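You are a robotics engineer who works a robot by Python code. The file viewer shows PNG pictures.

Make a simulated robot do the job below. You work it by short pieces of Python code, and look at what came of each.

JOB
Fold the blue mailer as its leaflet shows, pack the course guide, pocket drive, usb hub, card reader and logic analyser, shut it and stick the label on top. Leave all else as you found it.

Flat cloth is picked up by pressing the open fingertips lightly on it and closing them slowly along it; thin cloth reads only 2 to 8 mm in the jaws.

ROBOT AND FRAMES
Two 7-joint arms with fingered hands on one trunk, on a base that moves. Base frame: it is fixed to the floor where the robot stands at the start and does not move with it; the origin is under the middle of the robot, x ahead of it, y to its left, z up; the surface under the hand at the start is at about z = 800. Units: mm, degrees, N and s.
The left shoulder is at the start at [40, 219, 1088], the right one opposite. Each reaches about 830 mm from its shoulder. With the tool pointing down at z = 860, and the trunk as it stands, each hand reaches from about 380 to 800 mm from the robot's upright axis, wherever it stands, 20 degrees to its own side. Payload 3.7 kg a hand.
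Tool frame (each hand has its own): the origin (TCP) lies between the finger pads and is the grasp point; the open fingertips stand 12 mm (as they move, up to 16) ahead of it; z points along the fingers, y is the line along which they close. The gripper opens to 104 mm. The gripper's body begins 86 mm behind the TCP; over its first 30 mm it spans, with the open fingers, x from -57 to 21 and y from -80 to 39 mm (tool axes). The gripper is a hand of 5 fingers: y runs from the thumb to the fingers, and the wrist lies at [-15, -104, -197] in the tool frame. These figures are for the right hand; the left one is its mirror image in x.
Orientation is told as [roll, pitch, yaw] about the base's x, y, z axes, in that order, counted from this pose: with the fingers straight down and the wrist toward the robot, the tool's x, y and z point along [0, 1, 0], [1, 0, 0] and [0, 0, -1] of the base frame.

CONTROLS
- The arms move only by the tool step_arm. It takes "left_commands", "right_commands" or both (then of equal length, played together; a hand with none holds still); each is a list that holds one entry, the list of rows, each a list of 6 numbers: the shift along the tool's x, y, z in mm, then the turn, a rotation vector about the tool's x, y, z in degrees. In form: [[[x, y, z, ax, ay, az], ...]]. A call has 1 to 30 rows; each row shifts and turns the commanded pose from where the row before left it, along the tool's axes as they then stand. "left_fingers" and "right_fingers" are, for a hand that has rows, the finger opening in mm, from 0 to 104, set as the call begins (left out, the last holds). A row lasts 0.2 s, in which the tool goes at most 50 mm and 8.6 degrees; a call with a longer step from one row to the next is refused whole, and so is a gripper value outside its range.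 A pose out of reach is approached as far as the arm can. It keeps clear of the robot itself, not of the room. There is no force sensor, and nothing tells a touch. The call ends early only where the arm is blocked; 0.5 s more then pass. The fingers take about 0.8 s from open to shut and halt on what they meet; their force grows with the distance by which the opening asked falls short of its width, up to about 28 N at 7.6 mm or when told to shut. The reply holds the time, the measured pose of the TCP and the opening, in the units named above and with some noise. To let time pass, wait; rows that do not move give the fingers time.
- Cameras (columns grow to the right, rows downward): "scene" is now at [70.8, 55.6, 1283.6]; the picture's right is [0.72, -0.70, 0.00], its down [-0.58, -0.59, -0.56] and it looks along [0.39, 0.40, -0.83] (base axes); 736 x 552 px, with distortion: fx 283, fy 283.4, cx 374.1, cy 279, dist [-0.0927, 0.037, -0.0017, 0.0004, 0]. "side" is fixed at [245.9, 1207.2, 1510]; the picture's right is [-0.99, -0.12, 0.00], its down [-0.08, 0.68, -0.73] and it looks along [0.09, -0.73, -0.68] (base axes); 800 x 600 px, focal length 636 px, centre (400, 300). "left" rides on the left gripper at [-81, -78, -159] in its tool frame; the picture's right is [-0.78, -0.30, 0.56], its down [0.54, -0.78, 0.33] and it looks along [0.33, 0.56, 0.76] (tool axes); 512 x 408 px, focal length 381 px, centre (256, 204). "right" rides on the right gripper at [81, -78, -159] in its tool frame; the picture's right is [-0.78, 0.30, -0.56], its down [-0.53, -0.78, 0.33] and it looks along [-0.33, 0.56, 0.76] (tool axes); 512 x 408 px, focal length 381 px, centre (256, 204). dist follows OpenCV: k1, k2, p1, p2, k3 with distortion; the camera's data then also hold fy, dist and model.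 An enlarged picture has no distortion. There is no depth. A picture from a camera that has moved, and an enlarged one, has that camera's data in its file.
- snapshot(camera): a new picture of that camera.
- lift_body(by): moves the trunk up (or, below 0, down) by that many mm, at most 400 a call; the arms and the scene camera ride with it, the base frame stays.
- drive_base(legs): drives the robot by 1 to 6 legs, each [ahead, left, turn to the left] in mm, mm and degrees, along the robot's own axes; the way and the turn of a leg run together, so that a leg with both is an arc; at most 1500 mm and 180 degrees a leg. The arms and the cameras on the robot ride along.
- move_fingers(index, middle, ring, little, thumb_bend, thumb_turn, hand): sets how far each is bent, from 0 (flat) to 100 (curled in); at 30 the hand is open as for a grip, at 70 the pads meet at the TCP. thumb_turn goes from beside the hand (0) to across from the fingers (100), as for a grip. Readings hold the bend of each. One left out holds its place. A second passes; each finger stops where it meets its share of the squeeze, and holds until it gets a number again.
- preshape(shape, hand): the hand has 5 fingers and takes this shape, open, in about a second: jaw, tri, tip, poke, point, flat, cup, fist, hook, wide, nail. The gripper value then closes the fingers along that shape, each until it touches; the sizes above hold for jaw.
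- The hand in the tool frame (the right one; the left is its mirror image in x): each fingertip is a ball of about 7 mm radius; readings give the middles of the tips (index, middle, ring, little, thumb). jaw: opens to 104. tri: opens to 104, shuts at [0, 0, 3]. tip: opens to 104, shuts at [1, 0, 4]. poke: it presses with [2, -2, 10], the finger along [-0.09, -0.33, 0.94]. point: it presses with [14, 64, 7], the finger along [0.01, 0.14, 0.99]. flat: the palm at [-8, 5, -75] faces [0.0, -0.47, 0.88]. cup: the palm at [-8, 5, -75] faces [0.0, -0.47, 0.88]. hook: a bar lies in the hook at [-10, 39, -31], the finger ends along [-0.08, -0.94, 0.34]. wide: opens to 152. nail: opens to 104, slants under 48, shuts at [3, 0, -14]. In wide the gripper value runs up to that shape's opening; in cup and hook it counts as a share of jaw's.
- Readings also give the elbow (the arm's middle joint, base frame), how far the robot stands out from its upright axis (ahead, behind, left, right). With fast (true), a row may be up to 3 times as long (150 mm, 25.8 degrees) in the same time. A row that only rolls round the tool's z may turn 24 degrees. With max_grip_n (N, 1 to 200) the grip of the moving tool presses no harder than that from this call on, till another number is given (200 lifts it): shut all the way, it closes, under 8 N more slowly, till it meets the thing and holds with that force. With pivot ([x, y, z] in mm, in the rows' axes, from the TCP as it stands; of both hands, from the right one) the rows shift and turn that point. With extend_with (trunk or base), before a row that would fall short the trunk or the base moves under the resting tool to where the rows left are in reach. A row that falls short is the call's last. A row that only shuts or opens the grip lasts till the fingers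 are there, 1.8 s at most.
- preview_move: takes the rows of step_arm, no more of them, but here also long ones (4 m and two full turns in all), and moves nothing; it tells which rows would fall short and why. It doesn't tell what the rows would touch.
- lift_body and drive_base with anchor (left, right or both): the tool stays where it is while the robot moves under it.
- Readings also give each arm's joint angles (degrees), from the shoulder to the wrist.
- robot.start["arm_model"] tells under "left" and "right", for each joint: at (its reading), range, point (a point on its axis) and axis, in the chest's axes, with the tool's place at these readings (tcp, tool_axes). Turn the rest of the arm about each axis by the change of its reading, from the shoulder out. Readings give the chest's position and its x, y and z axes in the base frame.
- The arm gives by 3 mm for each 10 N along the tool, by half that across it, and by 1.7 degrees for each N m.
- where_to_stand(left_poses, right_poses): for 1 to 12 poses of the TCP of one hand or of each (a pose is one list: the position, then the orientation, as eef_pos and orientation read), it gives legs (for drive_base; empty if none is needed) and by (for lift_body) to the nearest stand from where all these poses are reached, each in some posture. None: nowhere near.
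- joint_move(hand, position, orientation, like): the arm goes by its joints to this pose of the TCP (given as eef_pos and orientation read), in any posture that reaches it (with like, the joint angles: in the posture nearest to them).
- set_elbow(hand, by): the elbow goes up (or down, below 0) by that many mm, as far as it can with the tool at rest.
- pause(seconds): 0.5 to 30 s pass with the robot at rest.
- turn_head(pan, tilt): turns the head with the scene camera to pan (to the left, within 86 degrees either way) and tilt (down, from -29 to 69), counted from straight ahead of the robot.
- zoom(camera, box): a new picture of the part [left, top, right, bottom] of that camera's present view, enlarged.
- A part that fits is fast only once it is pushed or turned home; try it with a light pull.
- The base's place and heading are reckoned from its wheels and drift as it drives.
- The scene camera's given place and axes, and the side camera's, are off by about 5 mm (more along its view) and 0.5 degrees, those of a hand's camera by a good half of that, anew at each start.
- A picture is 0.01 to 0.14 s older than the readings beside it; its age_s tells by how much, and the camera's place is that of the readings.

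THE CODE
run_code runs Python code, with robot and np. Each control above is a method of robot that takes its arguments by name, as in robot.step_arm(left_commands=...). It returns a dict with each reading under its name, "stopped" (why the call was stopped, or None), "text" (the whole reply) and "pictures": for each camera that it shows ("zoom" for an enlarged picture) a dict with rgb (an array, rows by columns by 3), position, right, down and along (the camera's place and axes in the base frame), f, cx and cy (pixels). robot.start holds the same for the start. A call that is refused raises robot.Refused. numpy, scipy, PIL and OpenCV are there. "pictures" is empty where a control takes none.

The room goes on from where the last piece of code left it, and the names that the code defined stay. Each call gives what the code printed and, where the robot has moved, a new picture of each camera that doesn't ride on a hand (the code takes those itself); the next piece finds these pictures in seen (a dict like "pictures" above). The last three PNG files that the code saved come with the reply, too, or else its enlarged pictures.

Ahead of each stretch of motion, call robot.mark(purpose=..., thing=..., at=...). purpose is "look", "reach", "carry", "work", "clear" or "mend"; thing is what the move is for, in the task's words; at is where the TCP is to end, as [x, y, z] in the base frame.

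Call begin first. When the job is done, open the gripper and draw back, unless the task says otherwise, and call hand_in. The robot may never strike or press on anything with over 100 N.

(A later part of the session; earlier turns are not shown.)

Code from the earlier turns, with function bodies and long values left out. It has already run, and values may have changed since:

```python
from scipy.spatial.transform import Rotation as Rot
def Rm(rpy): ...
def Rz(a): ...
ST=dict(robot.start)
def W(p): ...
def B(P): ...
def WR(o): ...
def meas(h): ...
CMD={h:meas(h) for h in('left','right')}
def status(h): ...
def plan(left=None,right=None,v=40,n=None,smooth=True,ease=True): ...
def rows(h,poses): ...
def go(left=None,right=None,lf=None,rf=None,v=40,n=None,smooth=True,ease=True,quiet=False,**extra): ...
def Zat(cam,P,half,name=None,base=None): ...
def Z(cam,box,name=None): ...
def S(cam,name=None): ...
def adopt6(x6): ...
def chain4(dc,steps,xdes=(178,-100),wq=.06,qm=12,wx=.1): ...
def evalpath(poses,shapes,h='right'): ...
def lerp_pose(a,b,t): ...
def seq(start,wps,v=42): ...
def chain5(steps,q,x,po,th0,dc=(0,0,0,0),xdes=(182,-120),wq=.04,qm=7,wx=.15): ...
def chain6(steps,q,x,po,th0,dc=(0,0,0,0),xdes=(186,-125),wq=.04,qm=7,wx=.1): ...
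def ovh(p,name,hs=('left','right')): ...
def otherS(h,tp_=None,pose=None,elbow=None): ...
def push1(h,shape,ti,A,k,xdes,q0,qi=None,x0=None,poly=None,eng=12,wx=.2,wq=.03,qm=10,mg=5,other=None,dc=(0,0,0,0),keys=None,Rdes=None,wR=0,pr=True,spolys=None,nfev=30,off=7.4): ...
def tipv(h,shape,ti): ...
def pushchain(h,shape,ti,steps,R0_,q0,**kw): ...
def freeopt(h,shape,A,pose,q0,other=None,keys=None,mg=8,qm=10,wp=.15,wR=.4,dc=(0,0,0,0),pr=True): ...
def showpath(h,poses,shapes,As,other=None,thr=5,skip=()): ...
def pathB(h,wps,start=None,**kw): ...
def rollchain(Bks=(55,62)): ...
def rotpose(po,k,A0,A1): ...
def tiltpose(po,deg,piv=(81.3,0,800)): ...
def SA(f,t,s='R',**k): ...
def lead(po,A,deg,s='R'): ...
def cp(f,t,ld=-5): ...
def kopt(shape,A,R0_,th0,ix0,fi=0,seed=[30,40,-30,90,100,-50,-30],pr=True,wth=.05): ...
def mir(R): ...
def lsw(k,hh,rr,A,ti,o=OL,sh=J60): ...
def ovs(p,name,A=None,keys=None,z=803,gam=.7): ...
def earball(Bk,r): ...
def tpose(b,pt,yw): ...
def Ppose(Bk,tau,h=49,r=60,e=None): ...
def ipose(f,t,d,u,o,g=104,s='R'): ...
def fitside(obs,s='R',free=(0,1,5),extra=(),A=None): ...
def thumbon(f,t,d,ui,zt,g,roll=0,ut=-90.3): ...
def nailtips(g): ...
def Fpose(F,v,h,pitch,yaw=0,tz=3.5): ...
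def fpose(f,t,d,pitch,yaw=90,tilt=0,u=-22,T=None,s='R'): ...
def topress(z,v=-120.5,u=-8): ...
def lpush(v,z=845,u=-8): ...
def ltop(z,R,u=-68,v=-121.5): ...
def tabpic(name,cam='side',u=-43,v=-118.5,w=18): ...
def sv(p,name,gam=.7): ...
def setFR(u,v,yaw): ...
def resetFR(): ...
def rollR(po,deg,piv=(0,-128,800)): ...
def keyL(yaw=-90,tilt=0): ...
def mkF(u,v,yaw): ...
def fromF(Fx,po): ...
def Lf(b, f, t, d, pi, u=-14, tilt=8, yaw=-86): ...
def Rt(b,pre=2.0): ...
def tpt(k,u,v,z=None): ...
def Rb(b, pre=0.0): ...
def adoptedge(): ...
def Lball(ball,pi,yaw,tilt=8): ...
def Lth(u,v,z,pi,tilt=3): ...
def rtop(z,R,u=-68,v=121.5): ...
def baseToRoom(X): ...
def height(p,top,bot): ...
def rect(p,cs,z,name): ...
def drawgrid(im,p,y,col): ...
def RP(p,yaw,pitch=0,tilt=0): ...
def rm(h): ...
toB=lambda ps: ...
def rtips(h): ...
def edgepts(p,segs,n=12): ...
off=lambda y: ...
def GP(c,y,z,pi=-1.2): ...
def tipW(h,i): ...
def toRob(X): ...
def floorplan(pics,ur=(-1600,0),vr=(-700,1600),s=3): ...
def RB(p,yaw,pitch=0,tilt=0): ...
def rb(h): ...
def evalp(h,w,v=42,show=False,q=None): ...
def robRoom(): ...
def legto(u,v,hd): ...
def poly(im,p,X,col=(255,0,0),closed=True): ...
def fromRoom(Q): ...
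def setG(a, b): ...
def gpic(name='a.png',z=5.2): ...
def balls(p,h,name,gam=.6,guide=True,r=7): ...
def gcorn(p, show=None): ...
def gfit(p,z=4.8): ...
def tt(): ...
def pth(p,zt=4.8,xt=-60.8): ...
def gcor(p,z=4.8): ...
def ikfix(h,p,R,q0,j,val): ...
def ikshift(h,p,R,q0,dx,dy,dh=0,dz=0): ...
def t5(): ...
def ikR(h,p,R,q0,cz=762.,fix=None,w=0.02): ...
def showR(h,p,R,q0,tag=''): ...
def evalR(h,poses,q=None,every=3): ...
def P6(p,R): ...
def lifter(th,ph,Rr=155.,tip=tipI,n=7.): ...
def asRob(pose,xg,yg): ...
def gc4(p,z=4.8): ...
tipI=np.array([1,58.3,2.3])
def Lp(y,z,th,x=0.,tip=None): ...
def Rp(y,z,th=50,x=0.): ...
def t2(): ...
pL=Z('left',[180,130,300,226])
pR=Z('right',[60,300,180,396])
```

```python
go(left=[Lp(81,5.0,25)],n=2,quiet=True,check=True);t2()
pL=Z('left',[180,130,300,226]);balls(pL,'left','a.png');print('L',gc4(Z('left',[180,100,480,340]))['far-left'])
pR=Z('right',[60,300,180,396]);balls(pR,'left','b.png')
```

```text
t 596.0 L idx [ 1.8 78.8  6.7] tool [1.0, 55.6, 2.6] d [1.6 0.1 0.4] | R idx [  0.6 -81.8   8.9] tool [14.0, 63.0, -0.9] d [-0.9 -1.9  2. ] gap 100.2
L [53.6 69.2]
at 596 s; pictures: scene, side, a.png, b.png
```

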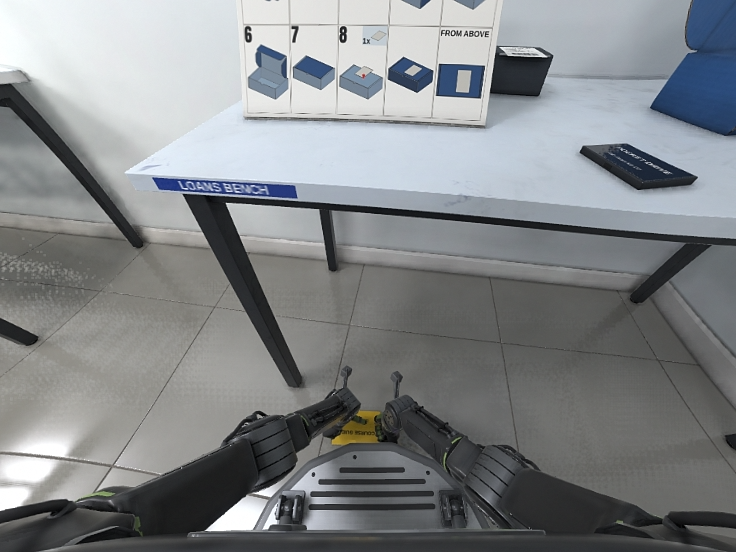

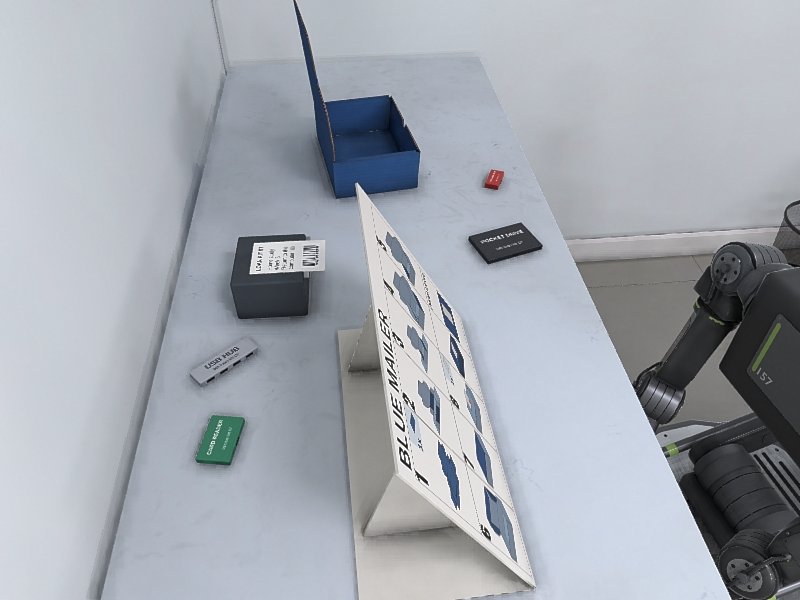

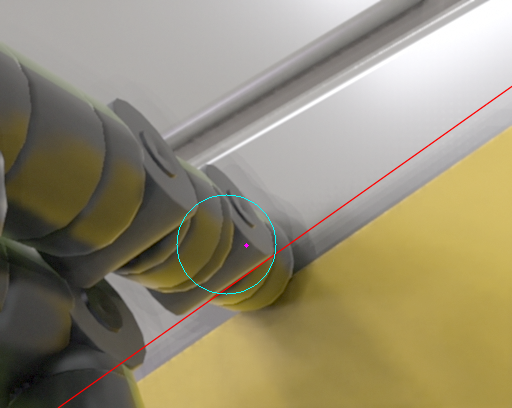

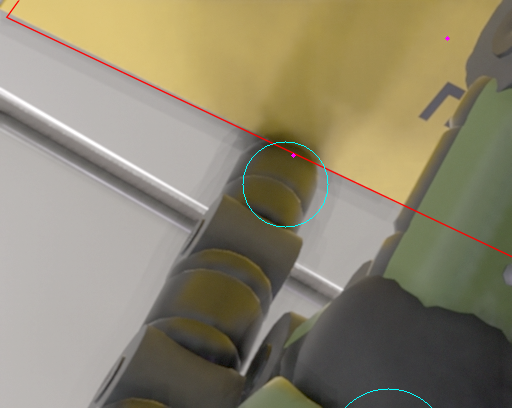

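```python
def look2():
    a=Zat('left',tipW('left',0),60);balls(a,'left','a.png',guide=True)
    b=Z('right',[0,220,235,408]);balls(b,'left','b.png')
    try: print('L',gc4(Z('left',[180,100,480,340]))['far-left'],'R',gc4(b)['far-left'])
    except Exception as e: print(e)
go(left=[Lp(75,5.8,31),Lp(71,7.5,37),Lp(70,10,42)],n=9,quiet=True,check=True,ease=False);t2();look2()
```

```text
t 598.3 L idx [ 5.8 71.  11. ] tool [-2.2, 54.9, 3.5] d [ 2.5  3.9 -0.8] | R idx [  0.9 -81.7   8.6] tool [14.2, 62.8, -0.1] d [-0.8 -2.4  1.9] gap 96.4
L [52.6 67.9] R [54.2 71.2]
at 599 s; pictures: scene, side, a.png, b.png
```

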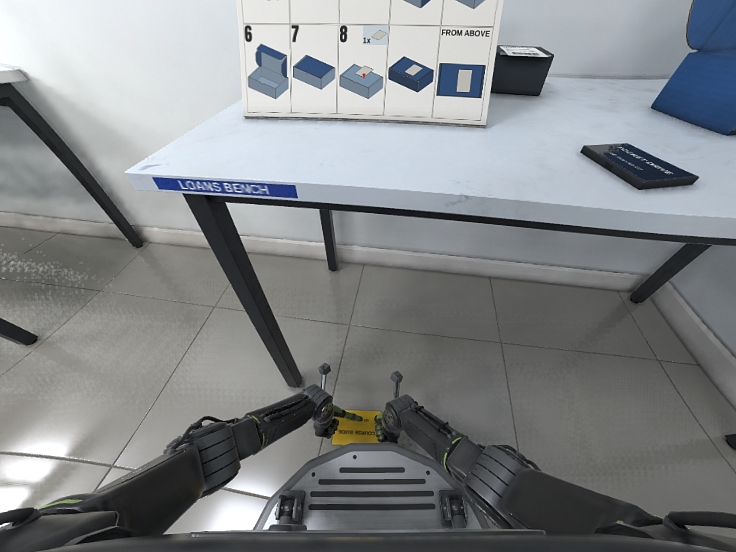

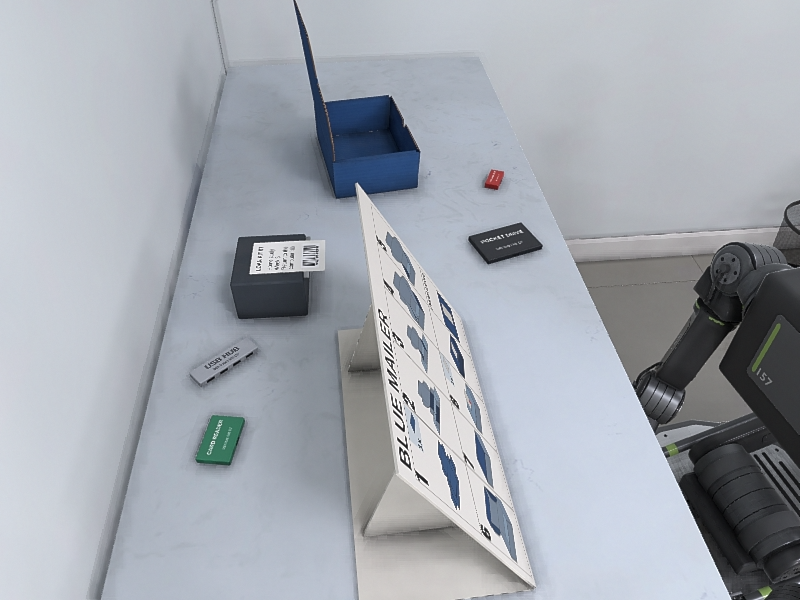

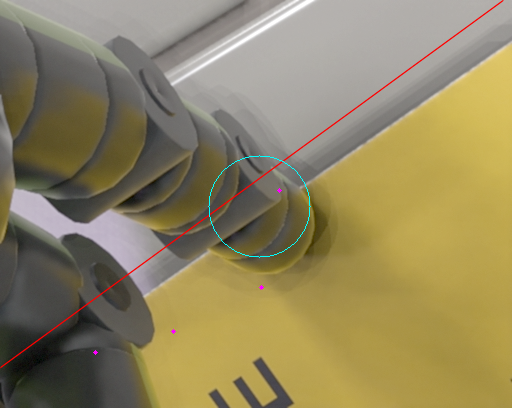

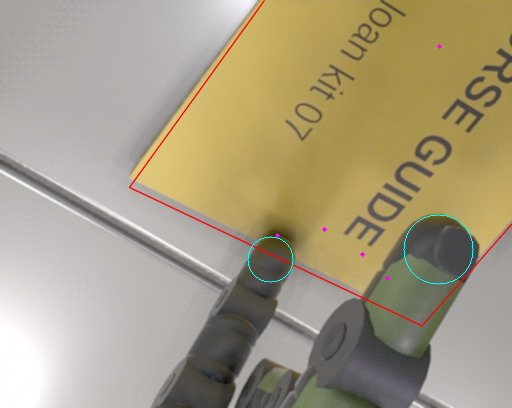

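```python
def Lp(y,z,th,x=-2.,tip=None,lean=-5):
    R=Rot.from_euler('y',lean,degrees=True).as_matrix()@Rz(90)@Rm([0,th,0]);return np.array([x,y,z])-R@(tipI if tip is None else tip),R
def look2(names=('a.png','b.png')):
    a=Z('left',[180,130,300,226]);balls(a,'left',names[0],guide=True)
    b=Z('right',[20,250,200,394]);balls(b,'left',names[1])
    try: print('L',gc4(Z('left',[180,100,480,340]))['far-left'],'R',gc4(b)['far-left'],'Rr',gc4(Z('right',[100,100,400,340]))['far-right'])
    except Exception as e: print(e)
go(left=[Lp(72,21,38),Lp(79,21,27),Lp(80,13,23),Lp(80,7.8,23)],v=20,quiet=True,check=True);t2();look2();status('left')
```

```text
t 602.7 L idx [ 0.2 81.3  7.3] tool [-0.1, 58.1, 2.2] d [ 0.9  1.5 -0.6] | R idx [  3.5 -81.5   7.2] tool [14.2, 62.8, -0.1] d [ 1.7 -1.8  0.1] gap 99.0
L [49.3 72. ] R [51.5 74.8] Rr [ 53.7 -73.6]
left: tcp[-2.2 28.8 32.1] rpy[-5.3 23.1 87.6] d(meas-cmd)[ 0.9  1.5 -0.6] dang[-0.2  0.1 -0.3] gap 99.0 q[ 25.  -2. -75.  28.  18. -50. 146.] elbow[-178.  132.  478.]
   index [ 0.2 81.3  7.3] mid [-14.7  44.2  76.5] thumb [ -4.7 -27.1  53.7] | tool [-0.1, 58.1, 2.2] [0.3, -59.9, 2.1]
at 603 s; pictures: scene, side, a.png, b.png
```

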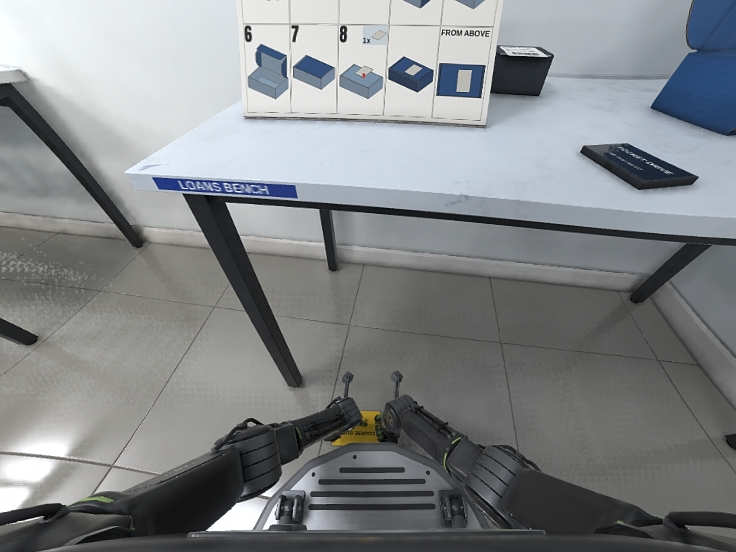

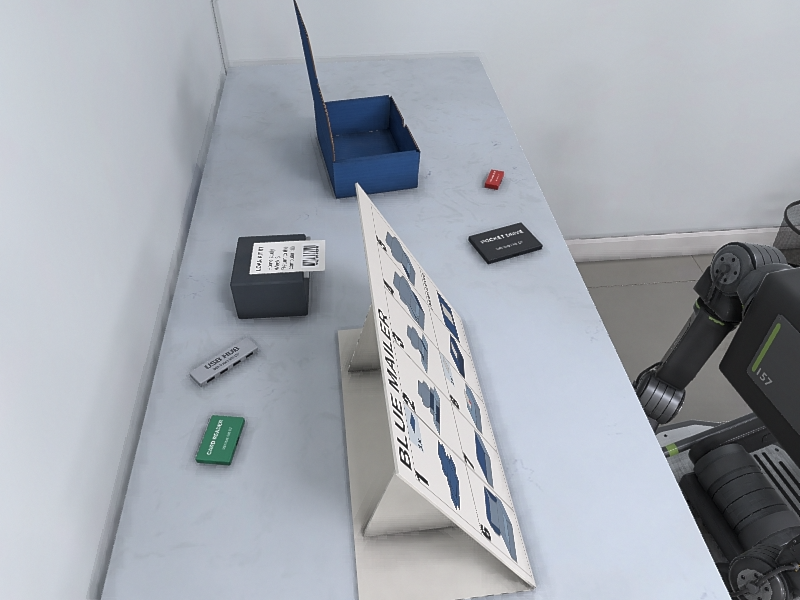

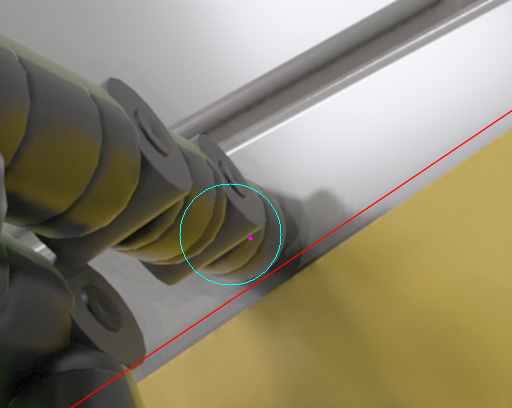

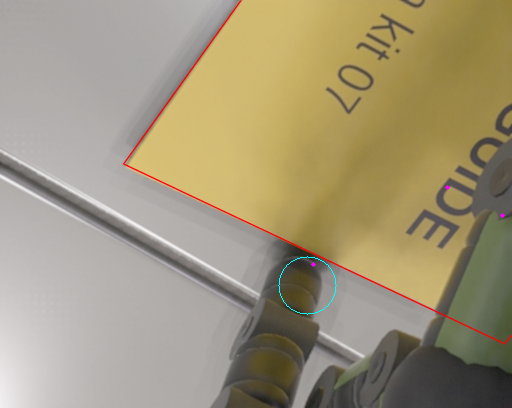

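```python
go(left=[Lp(69,6.8,23)],n=5,quiet=True,check=True,ease=False);t2();look2()
pR=Z('right',[200,110,340,222]);balls(pR,'right','c.png')
```

```text
t 604.1 L idx [-1.3 75.7  5.4] tool [1.0, 61.8, 1.8] d [ 0.8  3.2 -0.8] | R idx [  3.3 -81.2   6.8] tool [14.2, 62.8, -0.1] d [ 1.6 -1.5 -0.1] gap 104.3
L [50.3 68.1] R [51.4 74. ] Rr [ 53.7 -74.7]
at 604 s; pictures: scene, side, a.png, b.png, c.png
```

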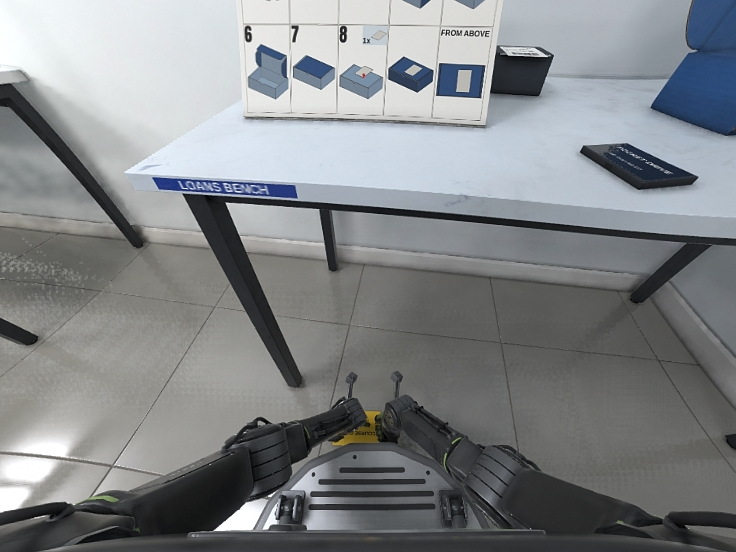

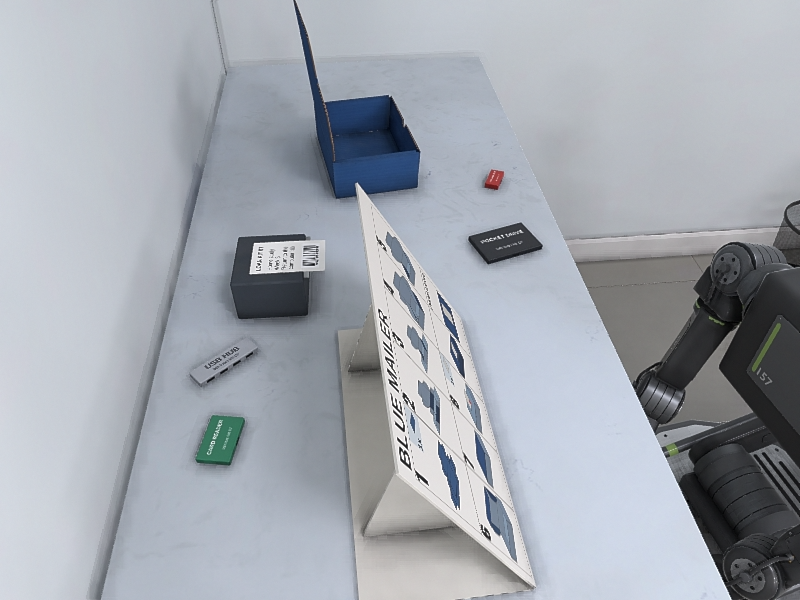

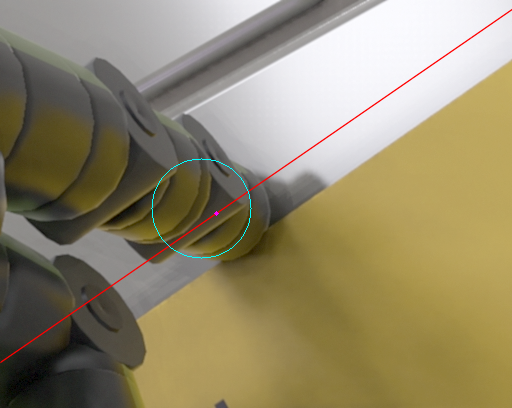

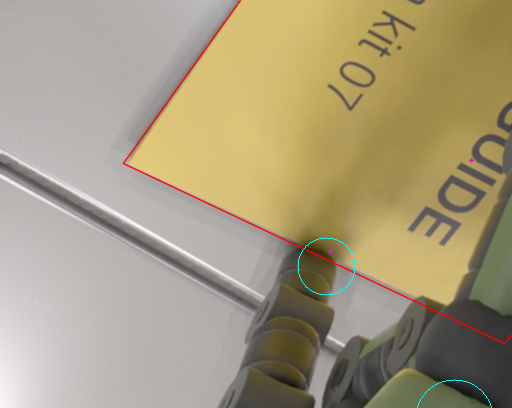

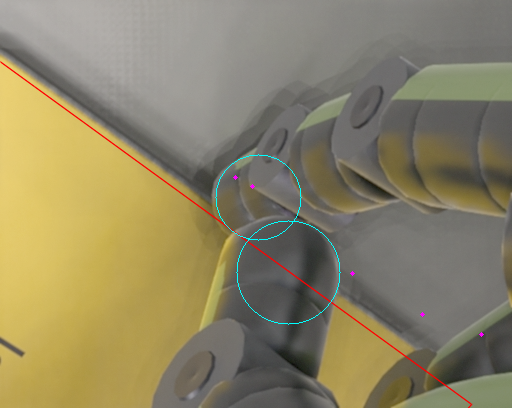

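```python
go(left=[Lp(63,5.0,24)],n=4,quiet=True,check=True,ease=False);t2();look2()
pR=Z('right',[200,110,340,222]);balls(pR,'right','c.png')
```

```text
t 605.4 L idx [-1.  74.3  4.9] tool [1.0, 61.8, 1.8] d [ 0.9  7.3 -0.4] | R idx [  3.5 -81.5   7.8] tool [14.3, 61.9, -0.3] d [ 1.8 -2.2  0. ] gap 104.3
L [50.5 67.7] R [51.3 72.5] Rr [ 53.7 -75.9]
at 605 s; pictures: scene, side, a.png, b.png, c.png
```

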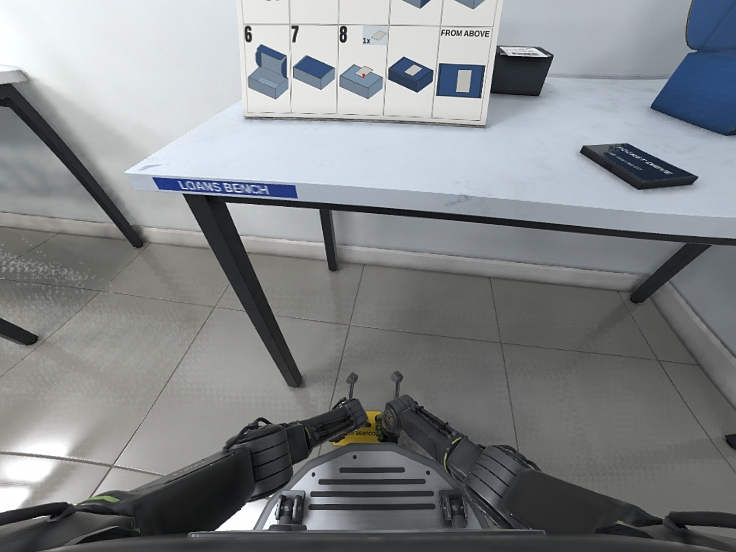

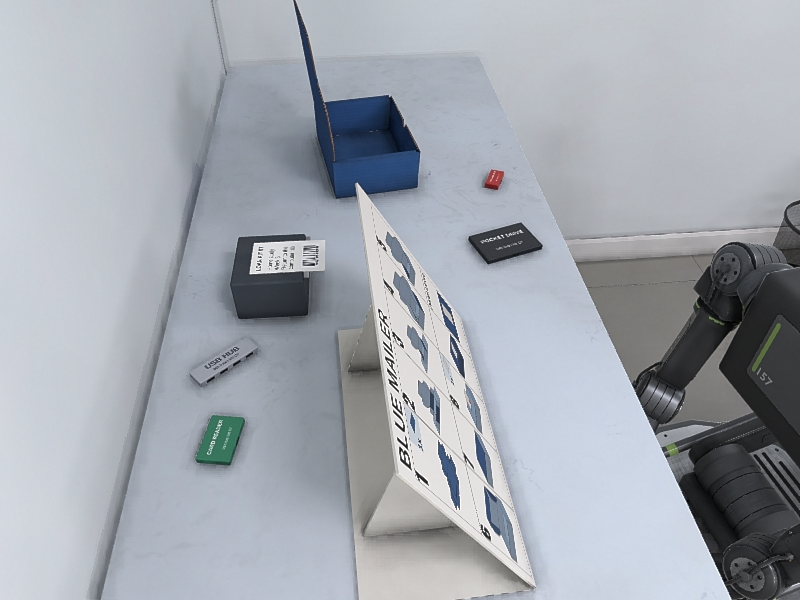

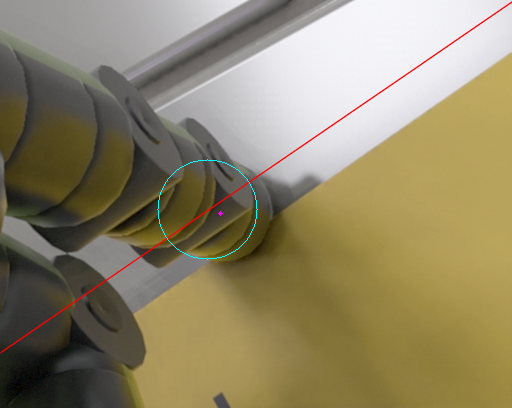

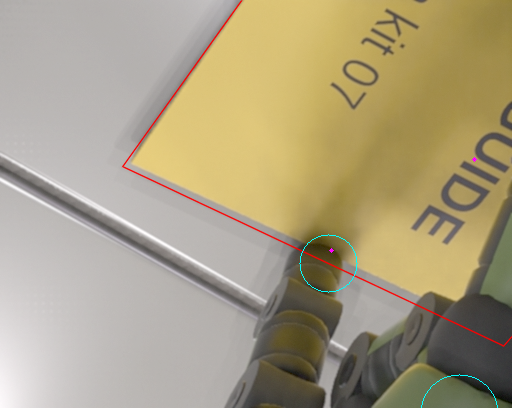

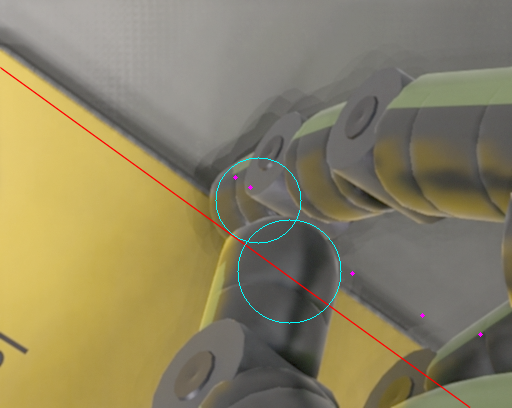

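```python
status('left');status('right')
pv=robot.preview_move(left_commands=[[[0,0,0,0,0,0]]]);print(pv['text'][:400]);p,R=meas('left');print(np.round(p+np.array(ST['left_fingertips'])@R.T,1)[[0,4]])
p,R=CMD['left'];print(np.round(p+np.array(ST['left_fingertips'])@R.T,1)[[0,4]])
p=Z('scene',[300,360,430,458]);sv(p,'a.png',.6)
p=S('right');sv(p,'b.png',.6)
p=S('left');sv(p,'c.png',.6)
```

```text
left: tcp[-2.3 18.  30.4] rpy[-5.7 22.6 87.8] d(meas-cmd)[ 0.9  7.3 -0.4] dang[ 1.3 -0.3  0.2] gap 104.3 q[ 25.  -6. -75.  23.  17. -49. 147.] elbow[-176.  112.  484.]
   index [-1.  74.3  4.9] mid [-15.1  33.   74.8] thumb [ -4.5 -38.1  51.5] | tool [1.0, 61.8, 1.8] [0.3, -59.9, 2.1]
right: tcp[-10.8 -40.9  54.5] rpy[  0.4  49.3 -90. ] d(meas-cmd)[ 1.8 -2.2  0. ] dang[-0.7 -0.3 -0.3] gap 0.0 q[ 17.  -2. -46.  37.  28. -44. 119.] elbow[-195. -254.  464.]
   index [  3.5 -81.5   7.8] mid [-20.7 -80.1  97.2] thumb [  6.7 -81.4  48.8] | tool [14.3, 61.9, -0.3] [17.7, 30.8, -26.9]
every row is in reach
left fingertips at the last pose, as now bent (base frame): [[-96.0, 697.0, 4.0], [-98.0, 654.0, 73.0], [-114.0, 649.0, 81.0], [-125.0, 648.0, 86.0], [-64.0, 590.0, 52.0]]
[[-99.4 702.8   4.9]
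 [-66.6 595.3  51.5]]
[[-97.7 695.    4. ]
 [-65.3 588.5  53.1]]
at 605 s; pictures: scene, side, a.png, b.png, c.png
```

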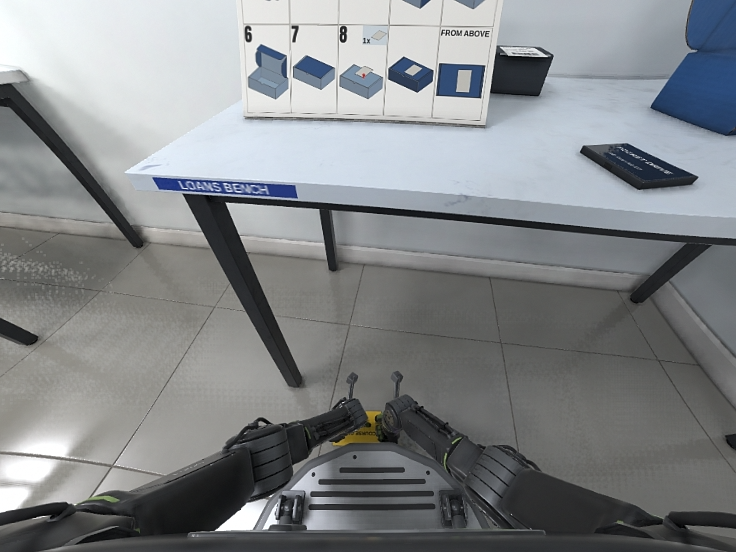

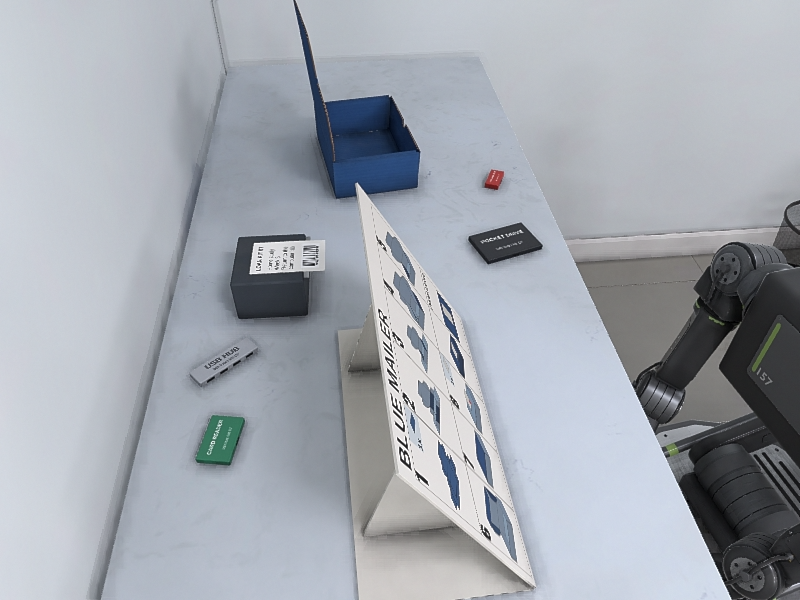

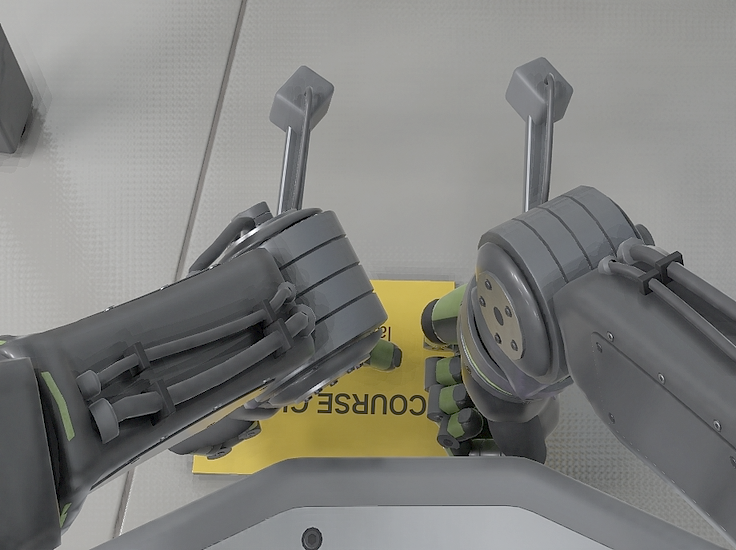

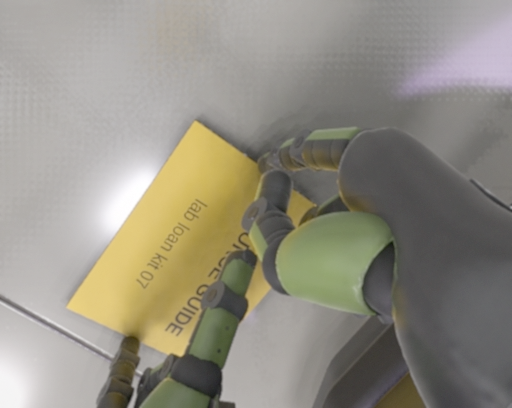

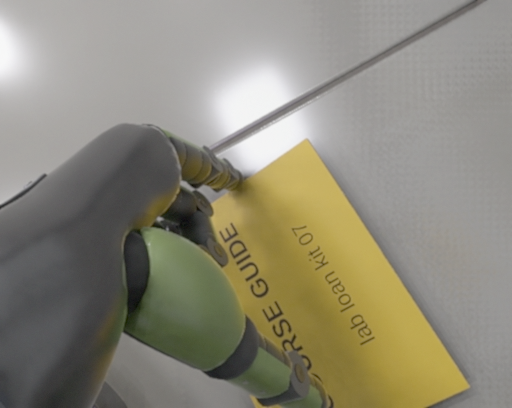

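```python
go(left=[Lp(63,5.6,30),Lp(63.5,7.2,36)],n=6,quiet=True,check=False,ease=False);t2();look2()
pR=Z('right',[40,290,140,370]);sv(pR,'c.png',.6)
```

```text
t 607.1 L idx [ 1.2 69.   8.3] tool [-1.4, 56.3, 2.8] d [ 0.9  6.7 -0.9] | R idx [  2.5 -85.    8.4] tool [14.0, 63.6, -0.9] d [ 1.1 -4.1  1.4] gap 97.0
L [51.7 65.3] R [51.3 68.5] Rr [ 54.6 -79.4]
at 608 s; pictures: scene, side, a.png, b.png, c.png
```

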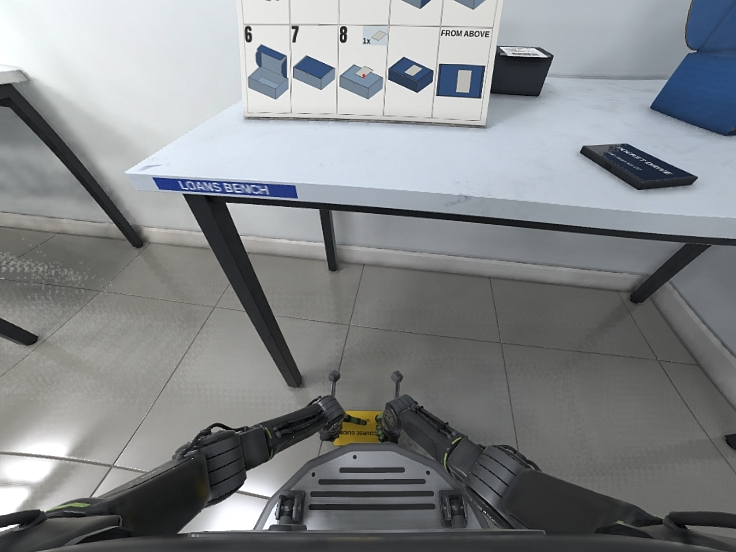

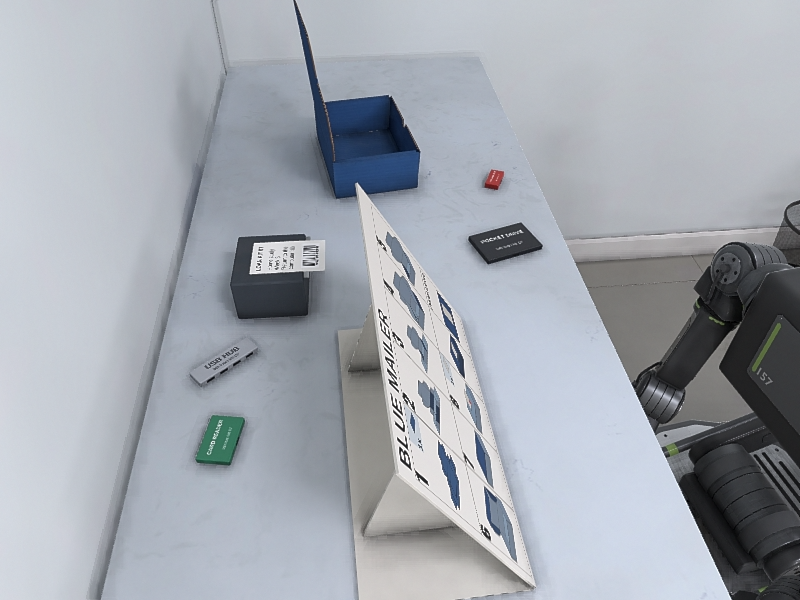

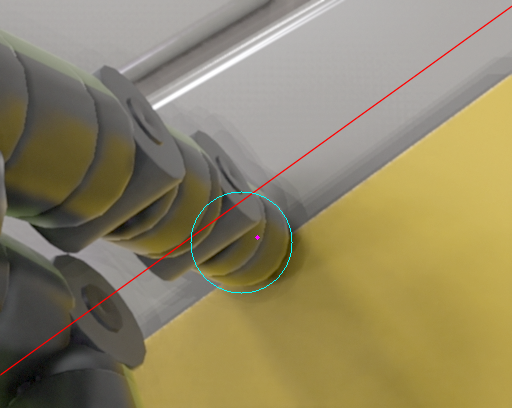

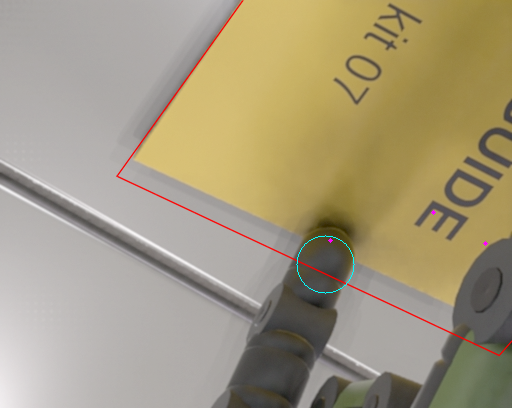

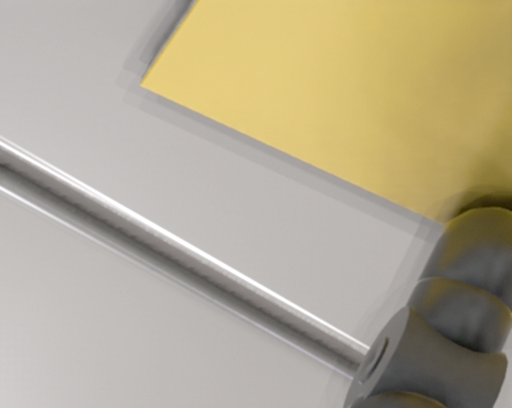

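```python
go(left=[Lp(65.5,13,42)],n=6,quiet=True,check=False,ease=False);t2();look2()
pR=Z('right',[40,290,140,370]);sv(pR,'c.png',.6)
```

```text
t 611.5 L idx [ 1.6 63.3 15.4] tool [-0.9, 50.5, 4.6] d [ 2.   4.8 -1.6] | R idx [  4.1 -85.8   8.4] tool [14.1, 62.8, -0.4] d [ 2.4 -5.5  0.8] gap 100.2
L [51.  64.2] R [49.8 72.1] Rr [ 53.7 -79.7]
at 611 s; pictures: scene, side, a.png, b.png, c.png
```

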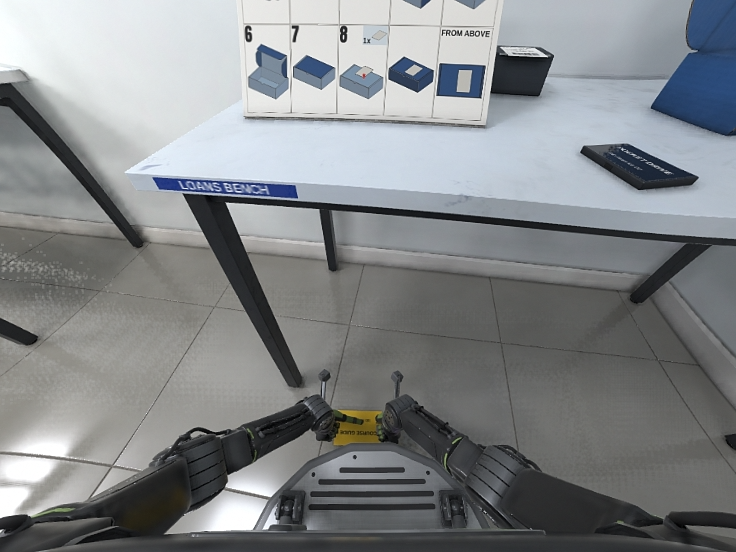

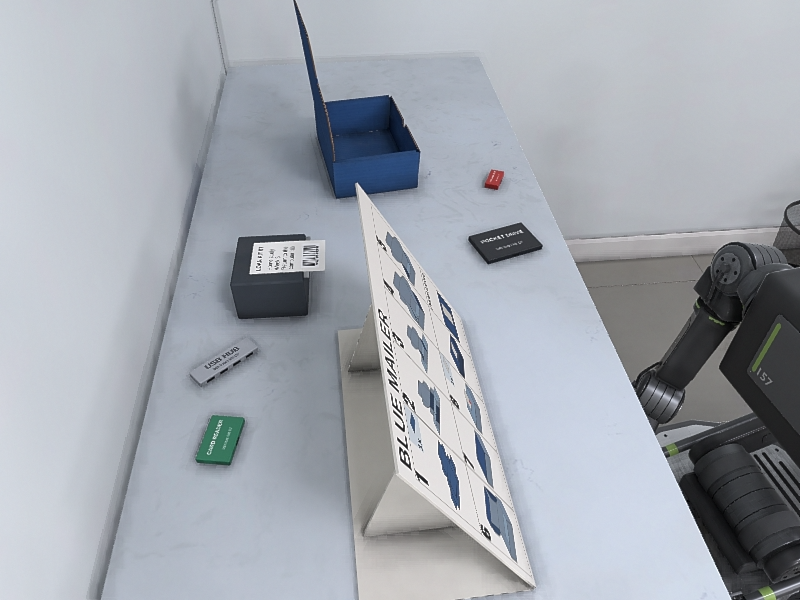

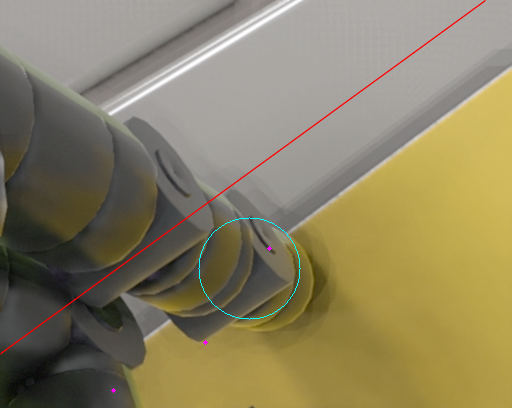

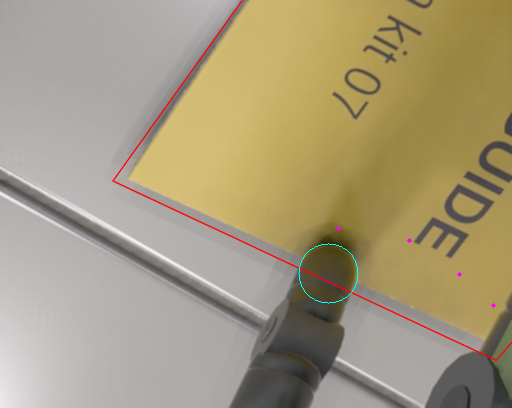

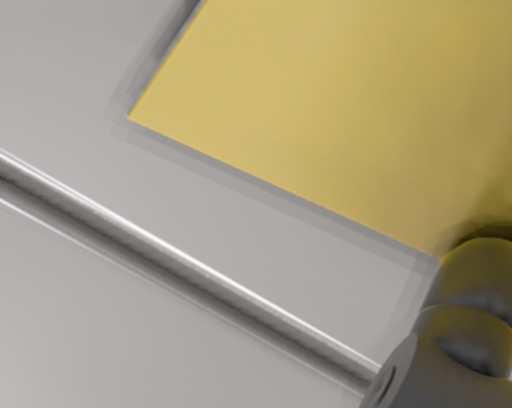

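```python
c=tipW('left',0)
b=Zat('right',c,42);sv(b,'a.png',.55)
a=Zat('left',c,42);sv(a,'b.png',.55)
s=Zat('scene',c+[0,-10,0],22);sv(s,'c.png',.55)
print(ST['left_bend'],ST['left_fingertips'],ST['left_shape'])
```

```text
[34.0, 93.0, 95.0, 96.0, 33.0, 97.0] [[-0.9, 50.5, 4.6], [8.7, -3.7, -47.7], [24.4, -7.1, -54.9], [36.9, -7.7, -61.9], [0.3, -59.9, 2.1]] tip
at 611 s; pictures: a.png, b.png, c.png
```

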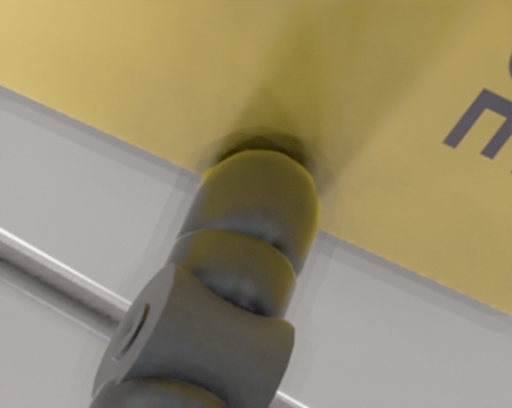

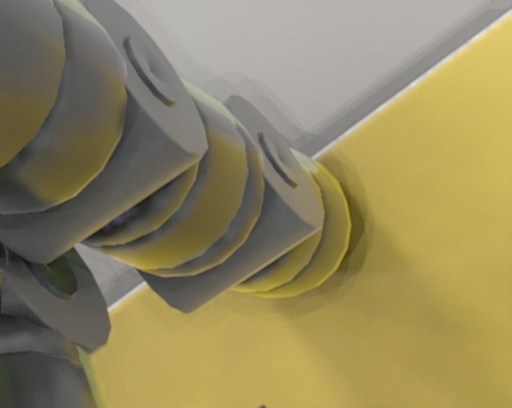

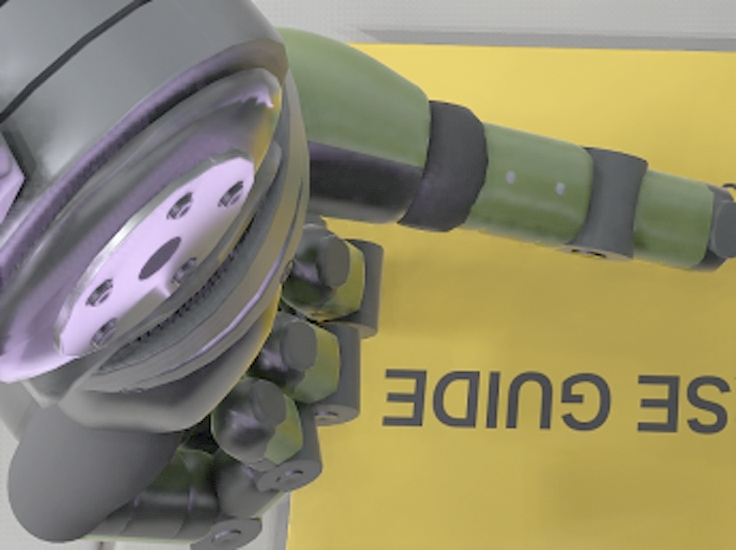

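```python
go(left=[Lp(66,26,50)],n=8,quiet=True,check=False,ease=False);t2()
c=tipW('left',0)
b=Zat('right',c,60);balls(b,'left','a.png',.55,guide=False)
a=Zat('left',c,42);sv(a,'b.png',.55)
p=S('right');sv(p,'c.png',.6);print(gc4(p))
```

```text
t 613.6 L idx [-0.9 67.4 23.5] tool [0.8, 59.1, 2.0] d [ 0.8  0.8 -2. ] | R idx [  2.8 -83.5   8.9] tool [14.5, 61.8, -0.5] d [ 0.6 -4.   0.7] gap 98.6
{'far-left': array([51.4, 73.3]), 'far-right': array([ 55.2, -74.4]), 'near-left': array([-52.7,  70.8]), 'near-right': array([  4.8, -74.9])}
at 614 s; pictures: scene, side, a.png, b.png, c.png
```

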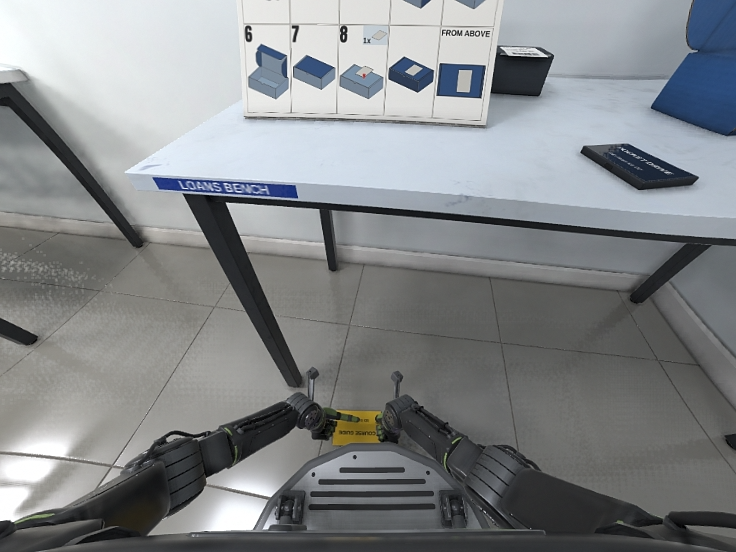

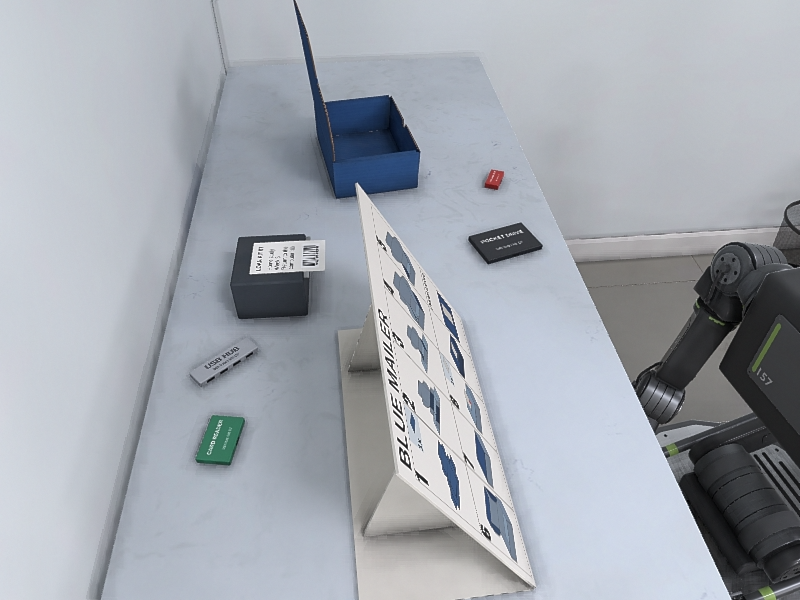

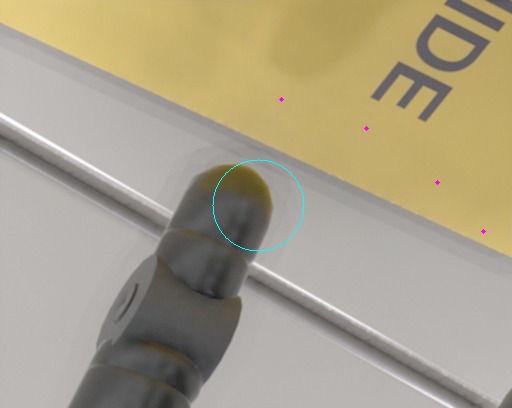

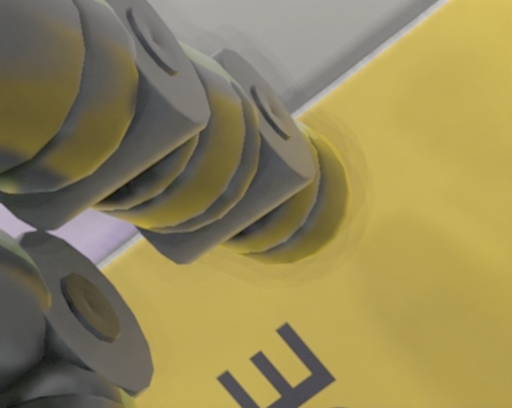

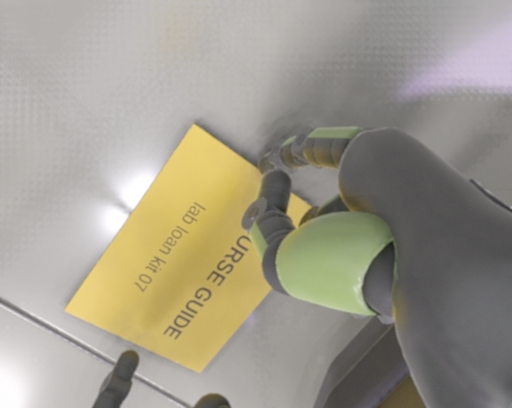

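```python
def pz(p,yaw,th): return (np.array(p,float),Rz(yaw)@Rm([0,th,0]))
wl=[pz([0,70,115],70,36),pz([0,105,130],10,28),pz([-5,140,130],-50,32),pz([-11,183,120],-90,45)]
pl=plan(left=wl,v=44);print(len(pl['left']))
q=evalR('left',pl['left'])
for p,R in pl['left'][::3]: print('cam',np.round(B(p+R@[-81,-78,-159])),'wrist',np.round(B(p+R@[15,-104,-197])))
tipM=np.array([11,106,-19.])
def Np(y,z,th,x=0.,tip=None):
    R=Rz(-90)@Rm([0,th,0]);return np.array([x,y,z])-R@(tipM if tip is None else tip),R
L=[pl['left'][i] for i in range(2,len(pl['left']),3)]+[pl['left'][-1]]+[(W(p),WR(R)) for p,R in(Np(80,7,45),Np(72,7,45),Np(60,65,30),Np(25,120,10),Np(-35,120,10))]
evalR('left',L[-5:],q=q,every=1)
pv=robot.preview_move(left_commands=[rows('left',L)]);print(pv['text'][:500])
```

```text
26
0 tcp [351.  87.  79.] err 0 m 42 [ 18.  19. -61.  56.  41. -43. 118.] elb [147. 302. 476.] wr [326. 166. 286.] r 366
3 tcp [356. 121. 115.] err 0 m 43 [ 18.  20. -55.  66.  28. -64. 107.] elb [150. 309. 480.] wr [355. 155. 336.] r 387
6 tcp [358. 137. 124.] err 0 m 46 [ 20.  23. -57.  69.  28. -63.  87.] elb [156. 324. 487.] wr [358. 164. 346.] r 394
9 tcp [358. 148. 129.] err 0 m 48 [ 22.  25. -63.  71.  28. -60.  68.] elb [165. 336. 496.] wr [358. 167. 352.] r 395
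12 tcp [358. 160. 130.] err 0 m 50 [ 25.  27. -67.  71.  31. -56.  47.] elb [175. 344. 504.] wr [361. 174. 353.] r 401
15 tcp [356. 173. 130.] err 0 m 50 [ 28.  27. -70.  69.  38. -54.  22.] elb [185. 346. 511.] wr [370. 181. 353.] r 412
18 tcp [355. 187. 130.] err 0 m 51 [ 29.  28. -71.  67.  43. -54.  -4.] elb [190. 347. 514.] wr [375. 186. 353.] r 419
21 tcp [353. 207. 127.] err 0 m 49 [ 30.  26. -74.  65.  42. -59. -24.] elb [196. 338. 513.] wr [376. 175. 347.] r 414
24 tcp [350. 231. 121.] err 0 m 48 [ 29.  25. -75.  64.  37. -62. -40.] elb [194. 332. 509.] wr [364. 168. 335.] r 401
25 tcp [350. 234. 120.] err 0 m 47 [ 29.  24. -75.  64.  36. -62. -42.] elb [191. 331. 507.] wr [362. 167. 333.] r 399
cam [ 66. 100. 249.] wrist [-33. 115. 286.]
cam [ 86.  71. 290.] wrist [ -3. 105. 336.]
cam [ 72.  48. 302.] wrist [  0. 114. 346.]
cam [ 42.  30. 307.] wrist [  0. 117. 352.]
cam [  8.  28. 307.] wrist [  2. 124. 353.]
cam [-22.  41. 306.] wrist [ 11. 131. 353.]
cam [-51.  68. 306.] wrist [ 16. 136. 352.]
cam [-72.  92. 299.] wrist [ 17. 125. 347.]
cam [-90. 122. 289.] wrist [  6. 118. 334.]
0 tcp [349. 219.  69.] err 0 m 37 [ 28.  14. -73.  43.  35. -53. -48.] elb [194. 273. 490.] wr [362. 153. 282.] r 393
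1 tcp [349. 211.  69.] err 0 m 36 [ 27.  13. -72.  43.  34. -53. -48.] elb [192. 267. 488.] wr [361. 145. 282.] r 389
2 tcp [349. 212. 102.] err 0 m 49 [ 24.  26. -66.  62.  48. -52. -58.] elb [173. 339. 501.] wr [364. 203. 325.] r 417
3 tcp [348. 183. 120.] err 0 m 53 [ 21.  30. -58.  63.  74. -48. -81.] elb [157. 362. 505.] wr [366. 251. 332.] r 444
4 tcp [345. 123. 120.] err 0 m 48 [ 22.  25. -61.  64.  67. -47. -72.] elb [164. 333. 495.] wr [363. 191. 332.] r 411
every row is in reach
left fingertips at the last pose, as now bent (base frame): [[-89.0, 645.0, 107.0], [-98.0, 699.0, 166.0], [-83.0, 705.0, 174.0], [-73.0, 709.0, 181.0], [-127.0, 756.0, 127.0]]
at 614 s; pictures: scene, side
```

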